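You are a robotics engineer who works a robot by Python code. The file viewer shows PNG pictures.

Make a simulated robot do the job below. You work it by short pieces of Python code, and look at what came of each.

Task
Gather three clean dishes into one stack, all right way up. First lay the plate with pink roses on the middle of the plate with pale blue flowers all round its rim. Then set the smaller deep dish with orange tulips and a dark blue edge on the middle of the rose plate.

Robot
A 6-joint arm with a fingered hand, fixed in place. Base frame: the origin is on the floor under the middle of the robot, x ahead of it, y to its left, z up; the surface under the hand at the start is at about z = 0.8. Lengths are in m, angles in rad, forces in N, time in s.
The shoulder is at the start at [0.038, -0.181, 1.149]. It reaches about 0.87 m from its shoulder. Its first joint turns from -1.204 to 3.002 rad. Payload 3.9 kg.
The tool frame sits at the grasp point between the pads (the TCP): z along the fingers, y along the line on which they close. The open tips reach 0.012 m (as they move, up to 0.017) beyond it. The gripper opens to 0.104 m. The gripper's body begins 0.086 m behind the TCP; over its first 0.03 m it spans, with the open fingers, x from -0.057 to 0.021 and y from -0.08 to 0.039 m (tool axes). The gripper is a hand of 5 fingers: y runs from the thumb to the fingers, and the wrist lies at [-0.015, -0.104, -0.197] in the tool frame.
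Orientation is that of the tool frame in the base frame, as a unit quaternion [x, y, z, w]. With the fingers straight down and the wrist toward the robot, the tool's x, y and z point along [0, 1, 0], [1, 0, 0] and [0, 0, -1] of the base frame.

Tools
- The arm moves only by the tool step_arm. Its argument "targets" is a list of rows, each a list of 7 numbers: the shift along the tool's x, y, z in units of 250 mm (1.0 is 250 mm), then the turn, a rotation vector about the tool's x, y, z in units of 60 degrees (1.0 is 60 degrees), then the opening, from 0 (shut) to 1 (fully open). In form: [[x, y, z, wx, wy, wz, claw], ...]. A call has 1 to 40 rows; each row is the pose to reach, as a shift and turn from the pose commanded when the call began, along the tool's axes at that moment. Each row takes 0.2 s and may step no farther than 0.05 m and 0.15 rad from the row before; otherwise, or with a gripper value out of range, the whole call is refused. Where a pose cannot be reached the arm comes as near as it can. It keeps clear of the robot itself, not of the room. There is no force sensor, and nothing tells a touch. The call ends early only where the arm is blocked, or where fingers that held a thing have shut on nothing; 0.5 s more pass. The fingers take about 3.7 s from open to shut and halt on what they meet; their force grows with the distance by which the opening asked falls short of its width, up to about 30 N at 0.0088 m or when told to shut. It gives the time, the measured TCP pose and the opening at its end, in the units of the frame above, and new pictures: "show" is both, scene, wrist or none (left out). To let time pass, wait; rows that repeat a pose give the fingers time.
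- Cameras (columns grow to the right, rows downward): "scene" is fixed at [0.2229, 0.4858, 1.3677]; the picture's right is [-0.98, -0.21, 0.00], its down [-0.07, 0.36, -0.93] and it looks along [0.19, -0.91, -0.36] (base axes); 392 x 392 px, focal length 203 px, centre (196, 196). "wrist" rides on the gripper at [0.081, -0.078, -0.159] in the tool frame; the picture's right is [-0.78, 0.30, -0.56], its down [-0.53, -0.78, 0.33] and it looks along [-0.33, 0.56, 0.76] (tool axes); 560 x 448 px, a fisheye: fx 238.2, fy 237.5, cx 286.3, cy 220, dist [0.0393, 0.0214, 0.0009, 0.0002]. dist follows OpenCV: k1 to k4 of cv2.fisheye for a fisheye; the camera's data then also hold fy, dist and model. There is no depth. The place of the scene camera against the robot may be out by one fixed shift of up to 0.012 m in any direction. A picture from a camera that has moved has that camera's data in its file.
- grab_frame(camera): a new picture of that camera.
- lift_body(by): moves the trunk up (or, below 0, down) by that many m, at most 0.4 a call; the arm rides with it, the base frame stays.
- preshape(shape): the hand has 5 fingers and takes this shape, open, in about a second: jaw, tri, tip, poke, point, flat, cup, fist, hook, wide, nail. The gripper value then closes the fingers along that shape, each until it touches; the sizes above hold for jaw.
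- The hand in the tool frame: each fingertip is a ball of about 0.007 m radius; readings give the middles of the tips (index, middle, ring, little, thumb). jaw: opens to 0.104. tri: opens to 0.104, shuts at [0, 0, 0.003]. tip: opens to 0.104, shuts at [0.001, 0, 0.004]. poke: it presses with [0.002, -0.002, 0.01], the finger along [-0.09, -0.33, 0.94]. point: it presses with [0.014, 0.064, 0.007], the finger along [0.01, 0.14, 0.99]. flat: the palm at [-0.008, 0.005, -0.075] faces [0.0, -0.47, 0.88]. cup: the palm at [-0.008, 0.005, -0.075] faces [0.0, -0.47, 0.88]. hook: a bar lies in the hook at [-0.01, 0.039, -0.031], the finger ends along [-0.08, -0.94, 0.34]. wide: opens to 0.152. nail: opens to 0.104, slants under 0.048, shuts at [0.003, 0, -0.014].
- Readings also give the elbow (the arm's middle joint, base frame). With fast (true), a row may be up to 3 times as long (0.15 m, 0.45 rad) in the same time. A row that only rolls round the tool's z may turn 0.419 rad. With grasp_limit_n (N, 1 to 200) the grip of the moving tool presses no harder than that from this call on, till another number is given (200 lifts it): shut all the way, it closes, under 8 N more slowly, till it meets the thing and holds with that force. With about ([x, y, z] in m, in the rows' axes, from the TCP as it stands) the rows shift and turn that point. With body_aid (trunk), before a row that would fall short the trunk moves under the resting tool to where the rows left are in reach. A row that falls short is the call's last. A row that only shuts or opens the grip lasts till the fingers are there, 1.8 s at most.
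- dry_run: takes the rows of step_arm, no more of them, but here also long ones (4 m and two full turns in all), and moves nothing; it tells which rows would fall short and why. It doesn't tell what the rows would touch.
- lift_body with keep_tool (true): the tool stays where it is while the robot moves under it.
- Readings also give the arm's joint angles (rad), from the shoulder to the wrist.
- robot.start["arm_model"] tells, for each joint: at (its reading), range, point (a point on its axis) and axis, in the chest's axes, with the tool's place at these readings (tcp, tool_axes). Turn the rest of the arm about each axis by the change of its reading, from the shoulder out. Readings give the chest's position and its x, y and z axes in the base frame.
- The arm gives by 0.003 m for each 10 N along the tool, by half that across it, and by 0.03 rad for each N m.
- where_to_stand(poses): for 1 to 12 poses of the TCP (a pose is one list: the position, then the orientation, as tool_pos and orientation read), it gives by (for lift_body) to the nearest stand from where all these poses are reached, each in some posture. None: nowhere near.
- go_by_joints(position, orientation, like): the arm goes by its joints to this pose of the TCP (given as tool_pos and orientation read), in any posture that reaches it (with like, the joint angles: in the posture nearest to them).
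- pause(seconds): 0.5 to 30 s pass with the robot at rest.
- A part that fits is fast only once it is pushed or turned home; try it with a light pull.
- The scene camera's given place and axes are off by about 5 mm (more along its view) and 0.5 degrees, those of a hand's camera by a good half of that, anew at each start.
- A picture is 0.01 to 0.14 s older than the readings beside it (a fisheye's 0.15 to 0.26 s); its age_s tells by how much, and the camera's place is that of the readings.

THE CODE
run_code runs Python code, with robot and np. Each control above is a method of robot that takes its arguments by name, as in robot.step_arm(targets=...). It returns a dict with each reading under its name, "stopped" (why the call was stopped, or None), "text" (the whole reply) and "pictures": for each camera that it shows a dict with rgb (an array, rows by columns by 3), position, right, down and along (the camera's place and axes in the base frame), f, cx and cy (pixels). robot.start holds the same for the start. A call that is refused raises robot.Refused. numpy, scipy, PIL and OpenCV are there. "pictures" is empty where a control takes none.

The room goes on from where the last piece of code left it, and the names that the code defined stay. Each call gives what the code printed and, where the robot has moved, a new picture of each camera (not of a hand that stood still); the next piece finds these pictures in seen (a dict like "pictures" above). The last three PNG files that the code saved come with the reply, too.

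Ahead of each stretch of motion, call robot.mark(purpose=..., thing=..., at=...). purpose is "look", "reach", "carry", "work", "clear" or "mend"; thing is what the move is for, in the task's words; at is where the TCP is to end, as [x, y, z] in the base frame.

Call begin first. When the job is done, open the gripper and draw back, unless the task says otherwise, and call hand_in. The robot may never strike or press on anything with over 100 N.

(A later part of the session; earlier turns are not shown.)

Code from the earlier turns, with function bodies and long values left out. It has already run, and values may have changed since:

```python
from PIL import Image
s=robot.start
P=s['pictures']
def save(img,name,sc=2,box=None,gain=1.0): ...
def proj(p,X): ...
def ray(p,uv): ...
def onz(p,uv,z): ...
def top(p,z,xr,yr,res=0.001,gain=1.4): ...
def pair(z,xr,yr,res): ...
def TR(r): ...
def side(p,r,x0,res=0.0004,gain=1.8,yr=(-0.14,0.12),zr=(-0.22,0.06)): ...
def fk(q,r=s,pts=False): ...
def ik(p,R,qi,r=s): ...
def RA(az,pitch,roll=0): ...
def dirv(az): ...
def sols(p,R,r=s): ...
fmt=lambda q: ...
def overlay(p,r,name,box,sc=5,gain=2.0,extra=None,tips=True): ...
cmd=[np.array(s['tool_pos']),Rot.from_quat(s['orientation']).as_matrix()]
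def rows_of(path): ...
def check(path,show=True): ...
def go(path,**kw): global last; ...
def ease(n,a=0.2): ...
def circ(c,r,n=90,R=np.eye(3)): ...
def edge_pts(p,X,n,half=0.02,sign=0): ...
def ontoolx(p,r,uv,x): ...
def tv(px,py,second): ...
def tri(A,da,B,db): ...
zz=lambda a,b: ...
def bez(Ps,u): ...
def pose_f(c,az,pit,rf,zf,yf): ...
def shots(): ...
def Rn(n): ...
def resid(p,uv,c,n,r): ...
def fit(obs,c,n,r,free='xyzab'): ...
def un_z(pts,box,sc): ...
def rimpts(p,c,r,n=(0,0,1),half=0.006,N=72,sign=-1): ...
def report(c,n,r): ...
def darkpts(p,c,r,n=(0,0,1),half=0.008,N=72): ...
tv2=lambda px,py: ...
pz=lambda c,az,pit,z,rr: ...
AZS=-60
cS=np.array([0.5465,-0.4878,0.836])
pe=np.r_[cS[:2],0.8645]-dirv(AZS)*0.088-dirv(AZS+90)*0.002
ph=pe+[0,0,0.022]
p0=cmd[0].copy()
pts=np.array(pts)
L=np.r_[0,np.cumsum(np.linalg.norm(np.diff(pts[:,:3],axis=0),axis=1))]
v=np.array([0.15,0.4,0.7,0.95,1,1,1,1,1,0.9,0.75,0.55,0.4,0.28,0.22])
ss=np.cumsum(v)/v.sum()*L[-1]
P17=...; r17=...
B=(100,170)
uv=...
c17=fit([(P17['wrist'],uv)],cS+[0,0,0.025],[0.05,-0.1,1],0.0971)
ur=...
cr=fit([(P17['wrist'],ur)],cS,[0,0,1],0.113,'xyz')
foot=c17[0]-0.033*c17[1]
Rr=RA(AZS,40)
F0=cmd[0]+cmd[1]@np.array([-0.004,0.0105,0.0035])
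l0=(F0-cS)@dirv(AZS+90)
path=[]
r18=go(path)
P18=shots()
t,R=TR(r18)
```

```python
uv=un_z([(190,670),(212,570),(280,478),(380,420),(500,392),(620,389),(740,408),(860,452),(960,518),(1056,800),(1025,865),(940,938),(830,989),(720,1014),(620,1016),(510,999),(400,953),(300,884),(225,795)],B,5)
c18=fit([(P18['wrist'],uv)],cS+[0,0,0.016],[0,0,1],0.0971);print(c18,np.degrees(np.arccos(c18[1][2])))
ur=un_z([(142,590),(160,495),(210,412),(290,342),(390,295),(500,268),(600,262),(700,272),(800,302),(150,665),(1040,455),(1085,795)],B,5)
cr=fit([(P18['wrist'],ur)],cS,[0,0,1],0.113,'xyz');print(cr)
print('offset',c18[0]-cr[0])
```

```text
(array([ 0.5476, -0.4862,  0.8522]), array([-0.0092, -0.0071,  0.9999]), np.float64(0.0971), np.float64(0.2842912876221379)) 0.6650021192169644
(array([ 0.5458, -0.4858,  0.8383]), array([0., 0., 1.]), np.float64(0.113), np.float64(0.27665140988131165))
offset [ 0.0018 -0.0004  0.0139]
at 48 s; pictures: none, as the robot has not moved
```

```python
p0=cmd[0].copy();pf=p0-dirv(AZS)*0.05+[0,0,0.09]
path=[(p0+(pf-p0)*u,RA(AZS,40-22*u),min(1.0,0.346+0.0545*(i+1))) for i,u in enumerate(ease(12,0.25))]
check(path)
if robot.dry_run(targets=rows_of(path))['text'].startswith('every'):
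    robot.mark(purpose='clear',thing='stack of dishes',at=[float(v) for v in pf])
    r19=go(path)
    P19=shots()
    u=darkpts(P19['wrist'],c18[0],0.0971,half=0.005);print(len(u),fit([(P19['wrist'],u)],c18[0],[0,0,1],0.0971))
    overlay(P19['wrist'],r19,'w.png',(120,100,400,330),5,1.5,[circ(cS,0.113),circ(c18[0],0.0971)],tips=False)
    a=overlay(P['scene'],s,None,(20,150,290,280),5,1.3,tips=False);b=overlay(P19['scene'],r19,None,(20,150,290,280),5,1.3,tips=False)
    Image.fromarray(np.vstack([a,b])).save('a.png')
```

```text
0 [ 0.4854 -0.392   0.8761] d 0.002 r 0.007 c 0.40  0.40  0.18  1.50 -0.02 -1.77 -2.16 err 0.0000
1 [ 0.484  -0.3896  0.8811] d 0.006 r 0.021 c 0.45  0.39  0.17  1.53 -0.05 -1.77 -2.16 err 0.0000
2 [ 0.4817 -0.3856  0.8894] d 0.010 r 0.036 c 0.51  0.38  0.15  1.56 -0.11 -1.77 -2.17 err 0.0000
3 [ 0.4789 -0.3807  0.8994] d 0.011 r 0.043 c 0.56  0.36  0.12  1.60 -0.17 -1.77 -2.18 err 0.0000
4 [ 0.4761 -0.3759  0.9094] d 0.011 r 0.043 c 0.62  0.35  0.09  1.64 -0.24 -1.77 -2.19 err 0.0000
5 [ 0.4734 -0.3711  0.9194] d 0.011 r 0.043 c 0.67  0.33  0.06  1.67 -0.30 -1.76 -2.20 err 0.0000
6 [ 0.4706 -0.3663  0.9294] d 0.011 r 0.043 c 0.73  0.32  0.03  1.70 -0.37 -1.75 -2.22 err 0.0000
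7 [ 0.4678 -0.3615  0.9394] d 0.011 r 0.043 c 0.78  0.31 -0.00  1.73 -0.44 -1.74 -2.23 err 0.0000
8 [ 0.465  -0.3567  0.9494] d 0.011 r 0.043 c 0.84  0.30 -0.04  1.75 -0.51 -1.72 -2.25 err 0.0000
9 [ 0.4627 -0.3527  0.9577] d 0.010 r 0.036 c 0.89  0.29 -0.06  1.77 -0.57 -1.71 -2.26 err 0.0000
10 [ 0.4613 -0.3503  0.9627] d 0.006 r 0.021 c 0.95  0.28 -0.08  1.78 -0.60 -1.69 -2.27 err 0.0000
11 [ 0.4609 -0.3495  0.9644] d 0.002 r 0.007 c 1.00  0.28 -0.09  1.79 -0.61 -1.69 -2.28 err 0.0000
every row is in reach
fingertips at the last pose, as now bent (base frame): [[0.453, -0.352, 0.938], [0.467, -0.343, 0.937], [0.481, -0.332, 0.938], [0.487, -0.313, 0.941], [0.466, -0.361, 0.987]]
t: 50.9
tool_pos: [0.4616, -0.351, 0.9637]
orientation: [-0.209, 0.781, -0.568, 0.152]
width: 0.0971
shape: jaw
fingertips: [[0.0058, 0.0586, 0.0024], [-0.0113, 0.0599, 0.0033], [-0.0273, 0.0594, -0.0004], [-0.0433, 0.0579, -0.0188], [0.0003, -0.0597, 0.0005]]
joint angles: [0.284, -0.094, 0.0, 1.789, -0.623, -1.691, -2.278]
elbow: [0.132, -0.1512, 0.9807]
joints allow a turn about the tool's z of: [1.571, -1.047]
trunk travel left (down, up): [-0.397, 0.06]
chest position: [-0.0268, -0.0018, 1.2911]
chest axes: [[0.9999, 0.0, -0.0124], [0.0, 1.0, 0.0019], [0.0124, -0.0019, 0.9999]]
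stopped None
err [ 0.0007 -0.0015 -0.0007] [0.0547 0.0349 0.0113]
38 (array([ 0.546 , -0.4831,  0.8527]), array([-0.0131,  0.005 ,  0.9999]), np.float64(0.0971), np.float64(0.18427769952563106))
at 51 s; pictures: scene, wrist, w.png, a.png
```

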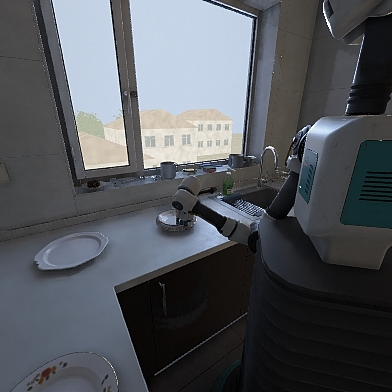

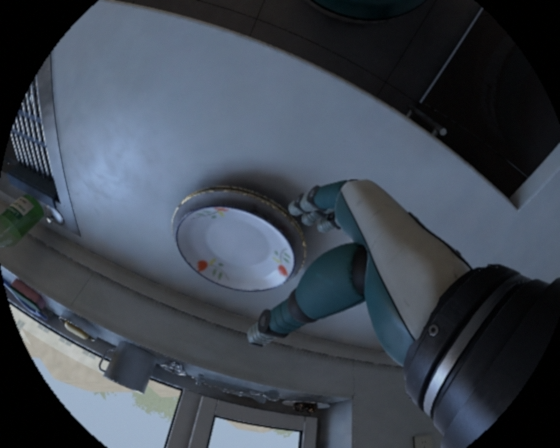

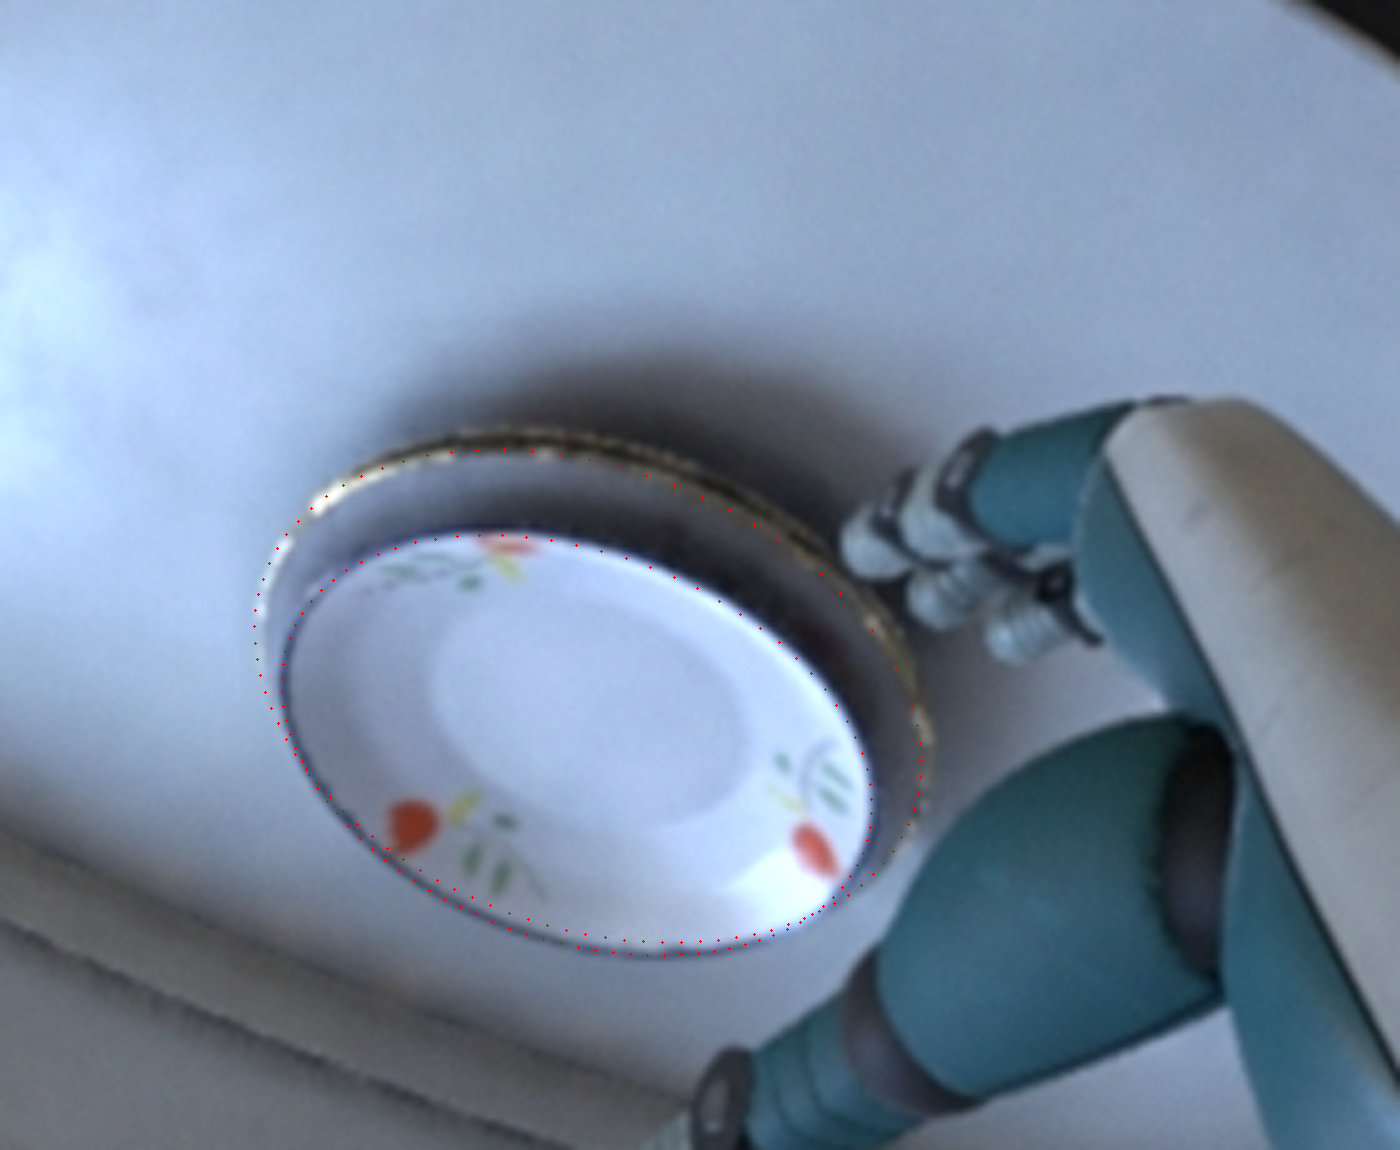

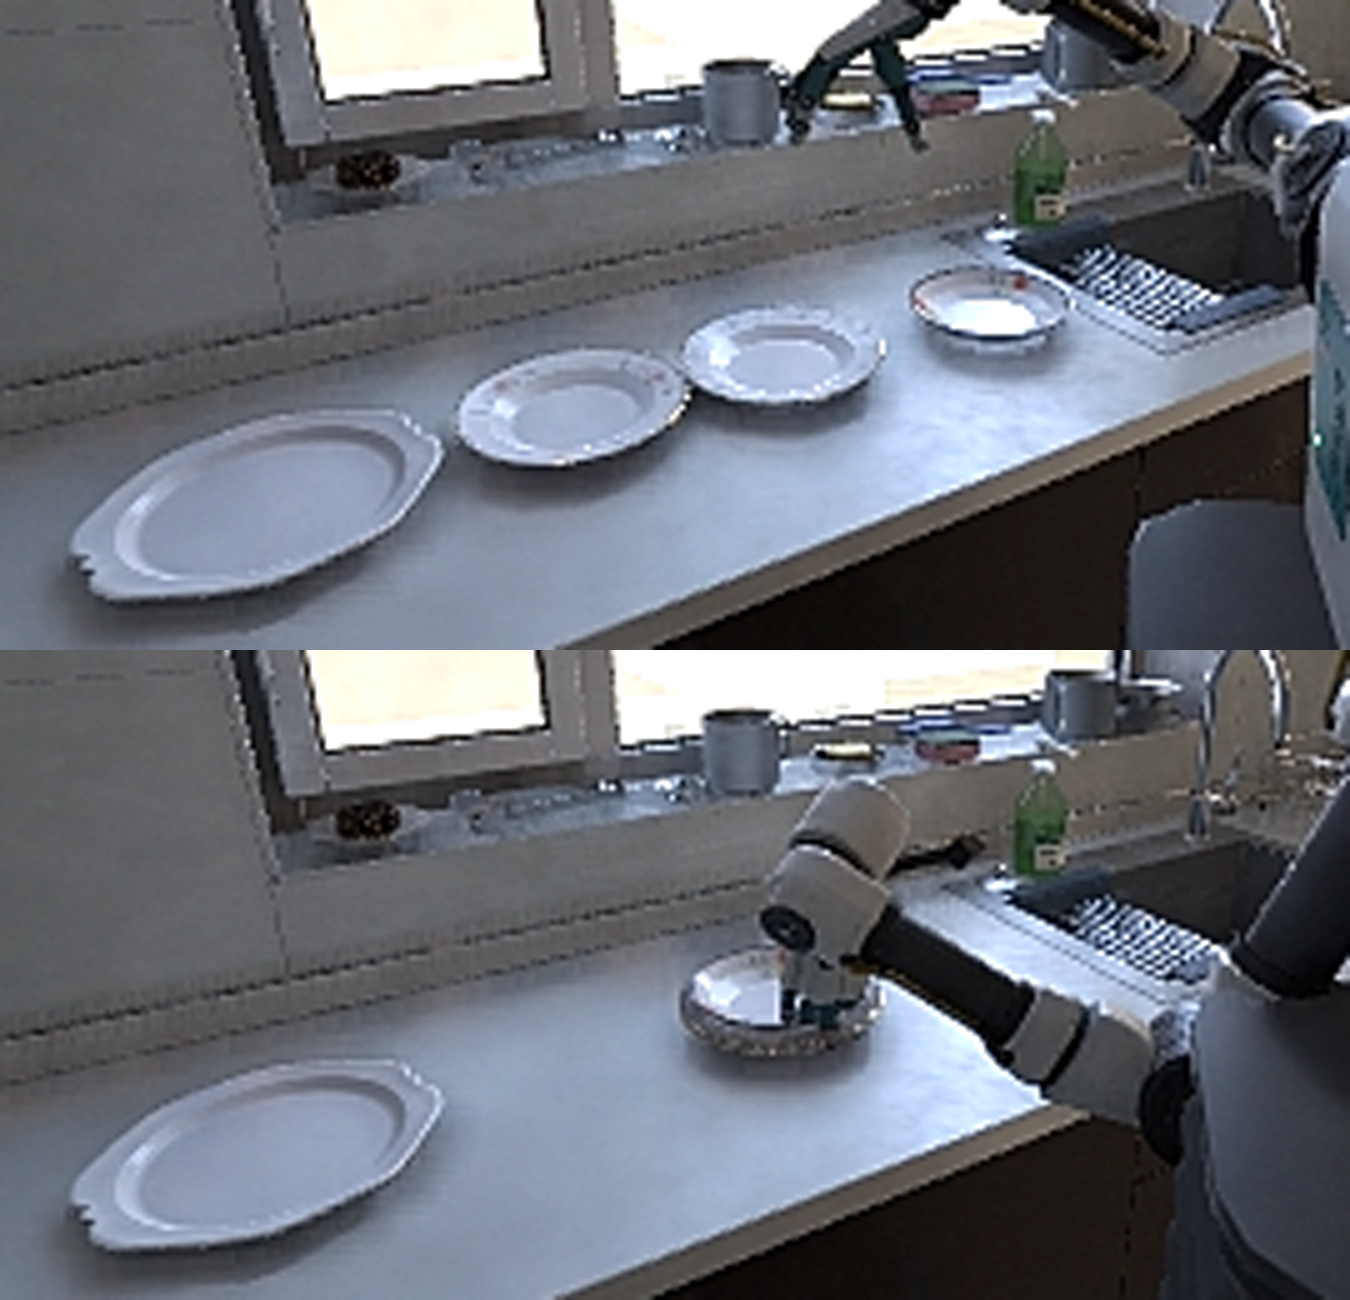

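Request:
hand_in()

```text
Handed in.
```

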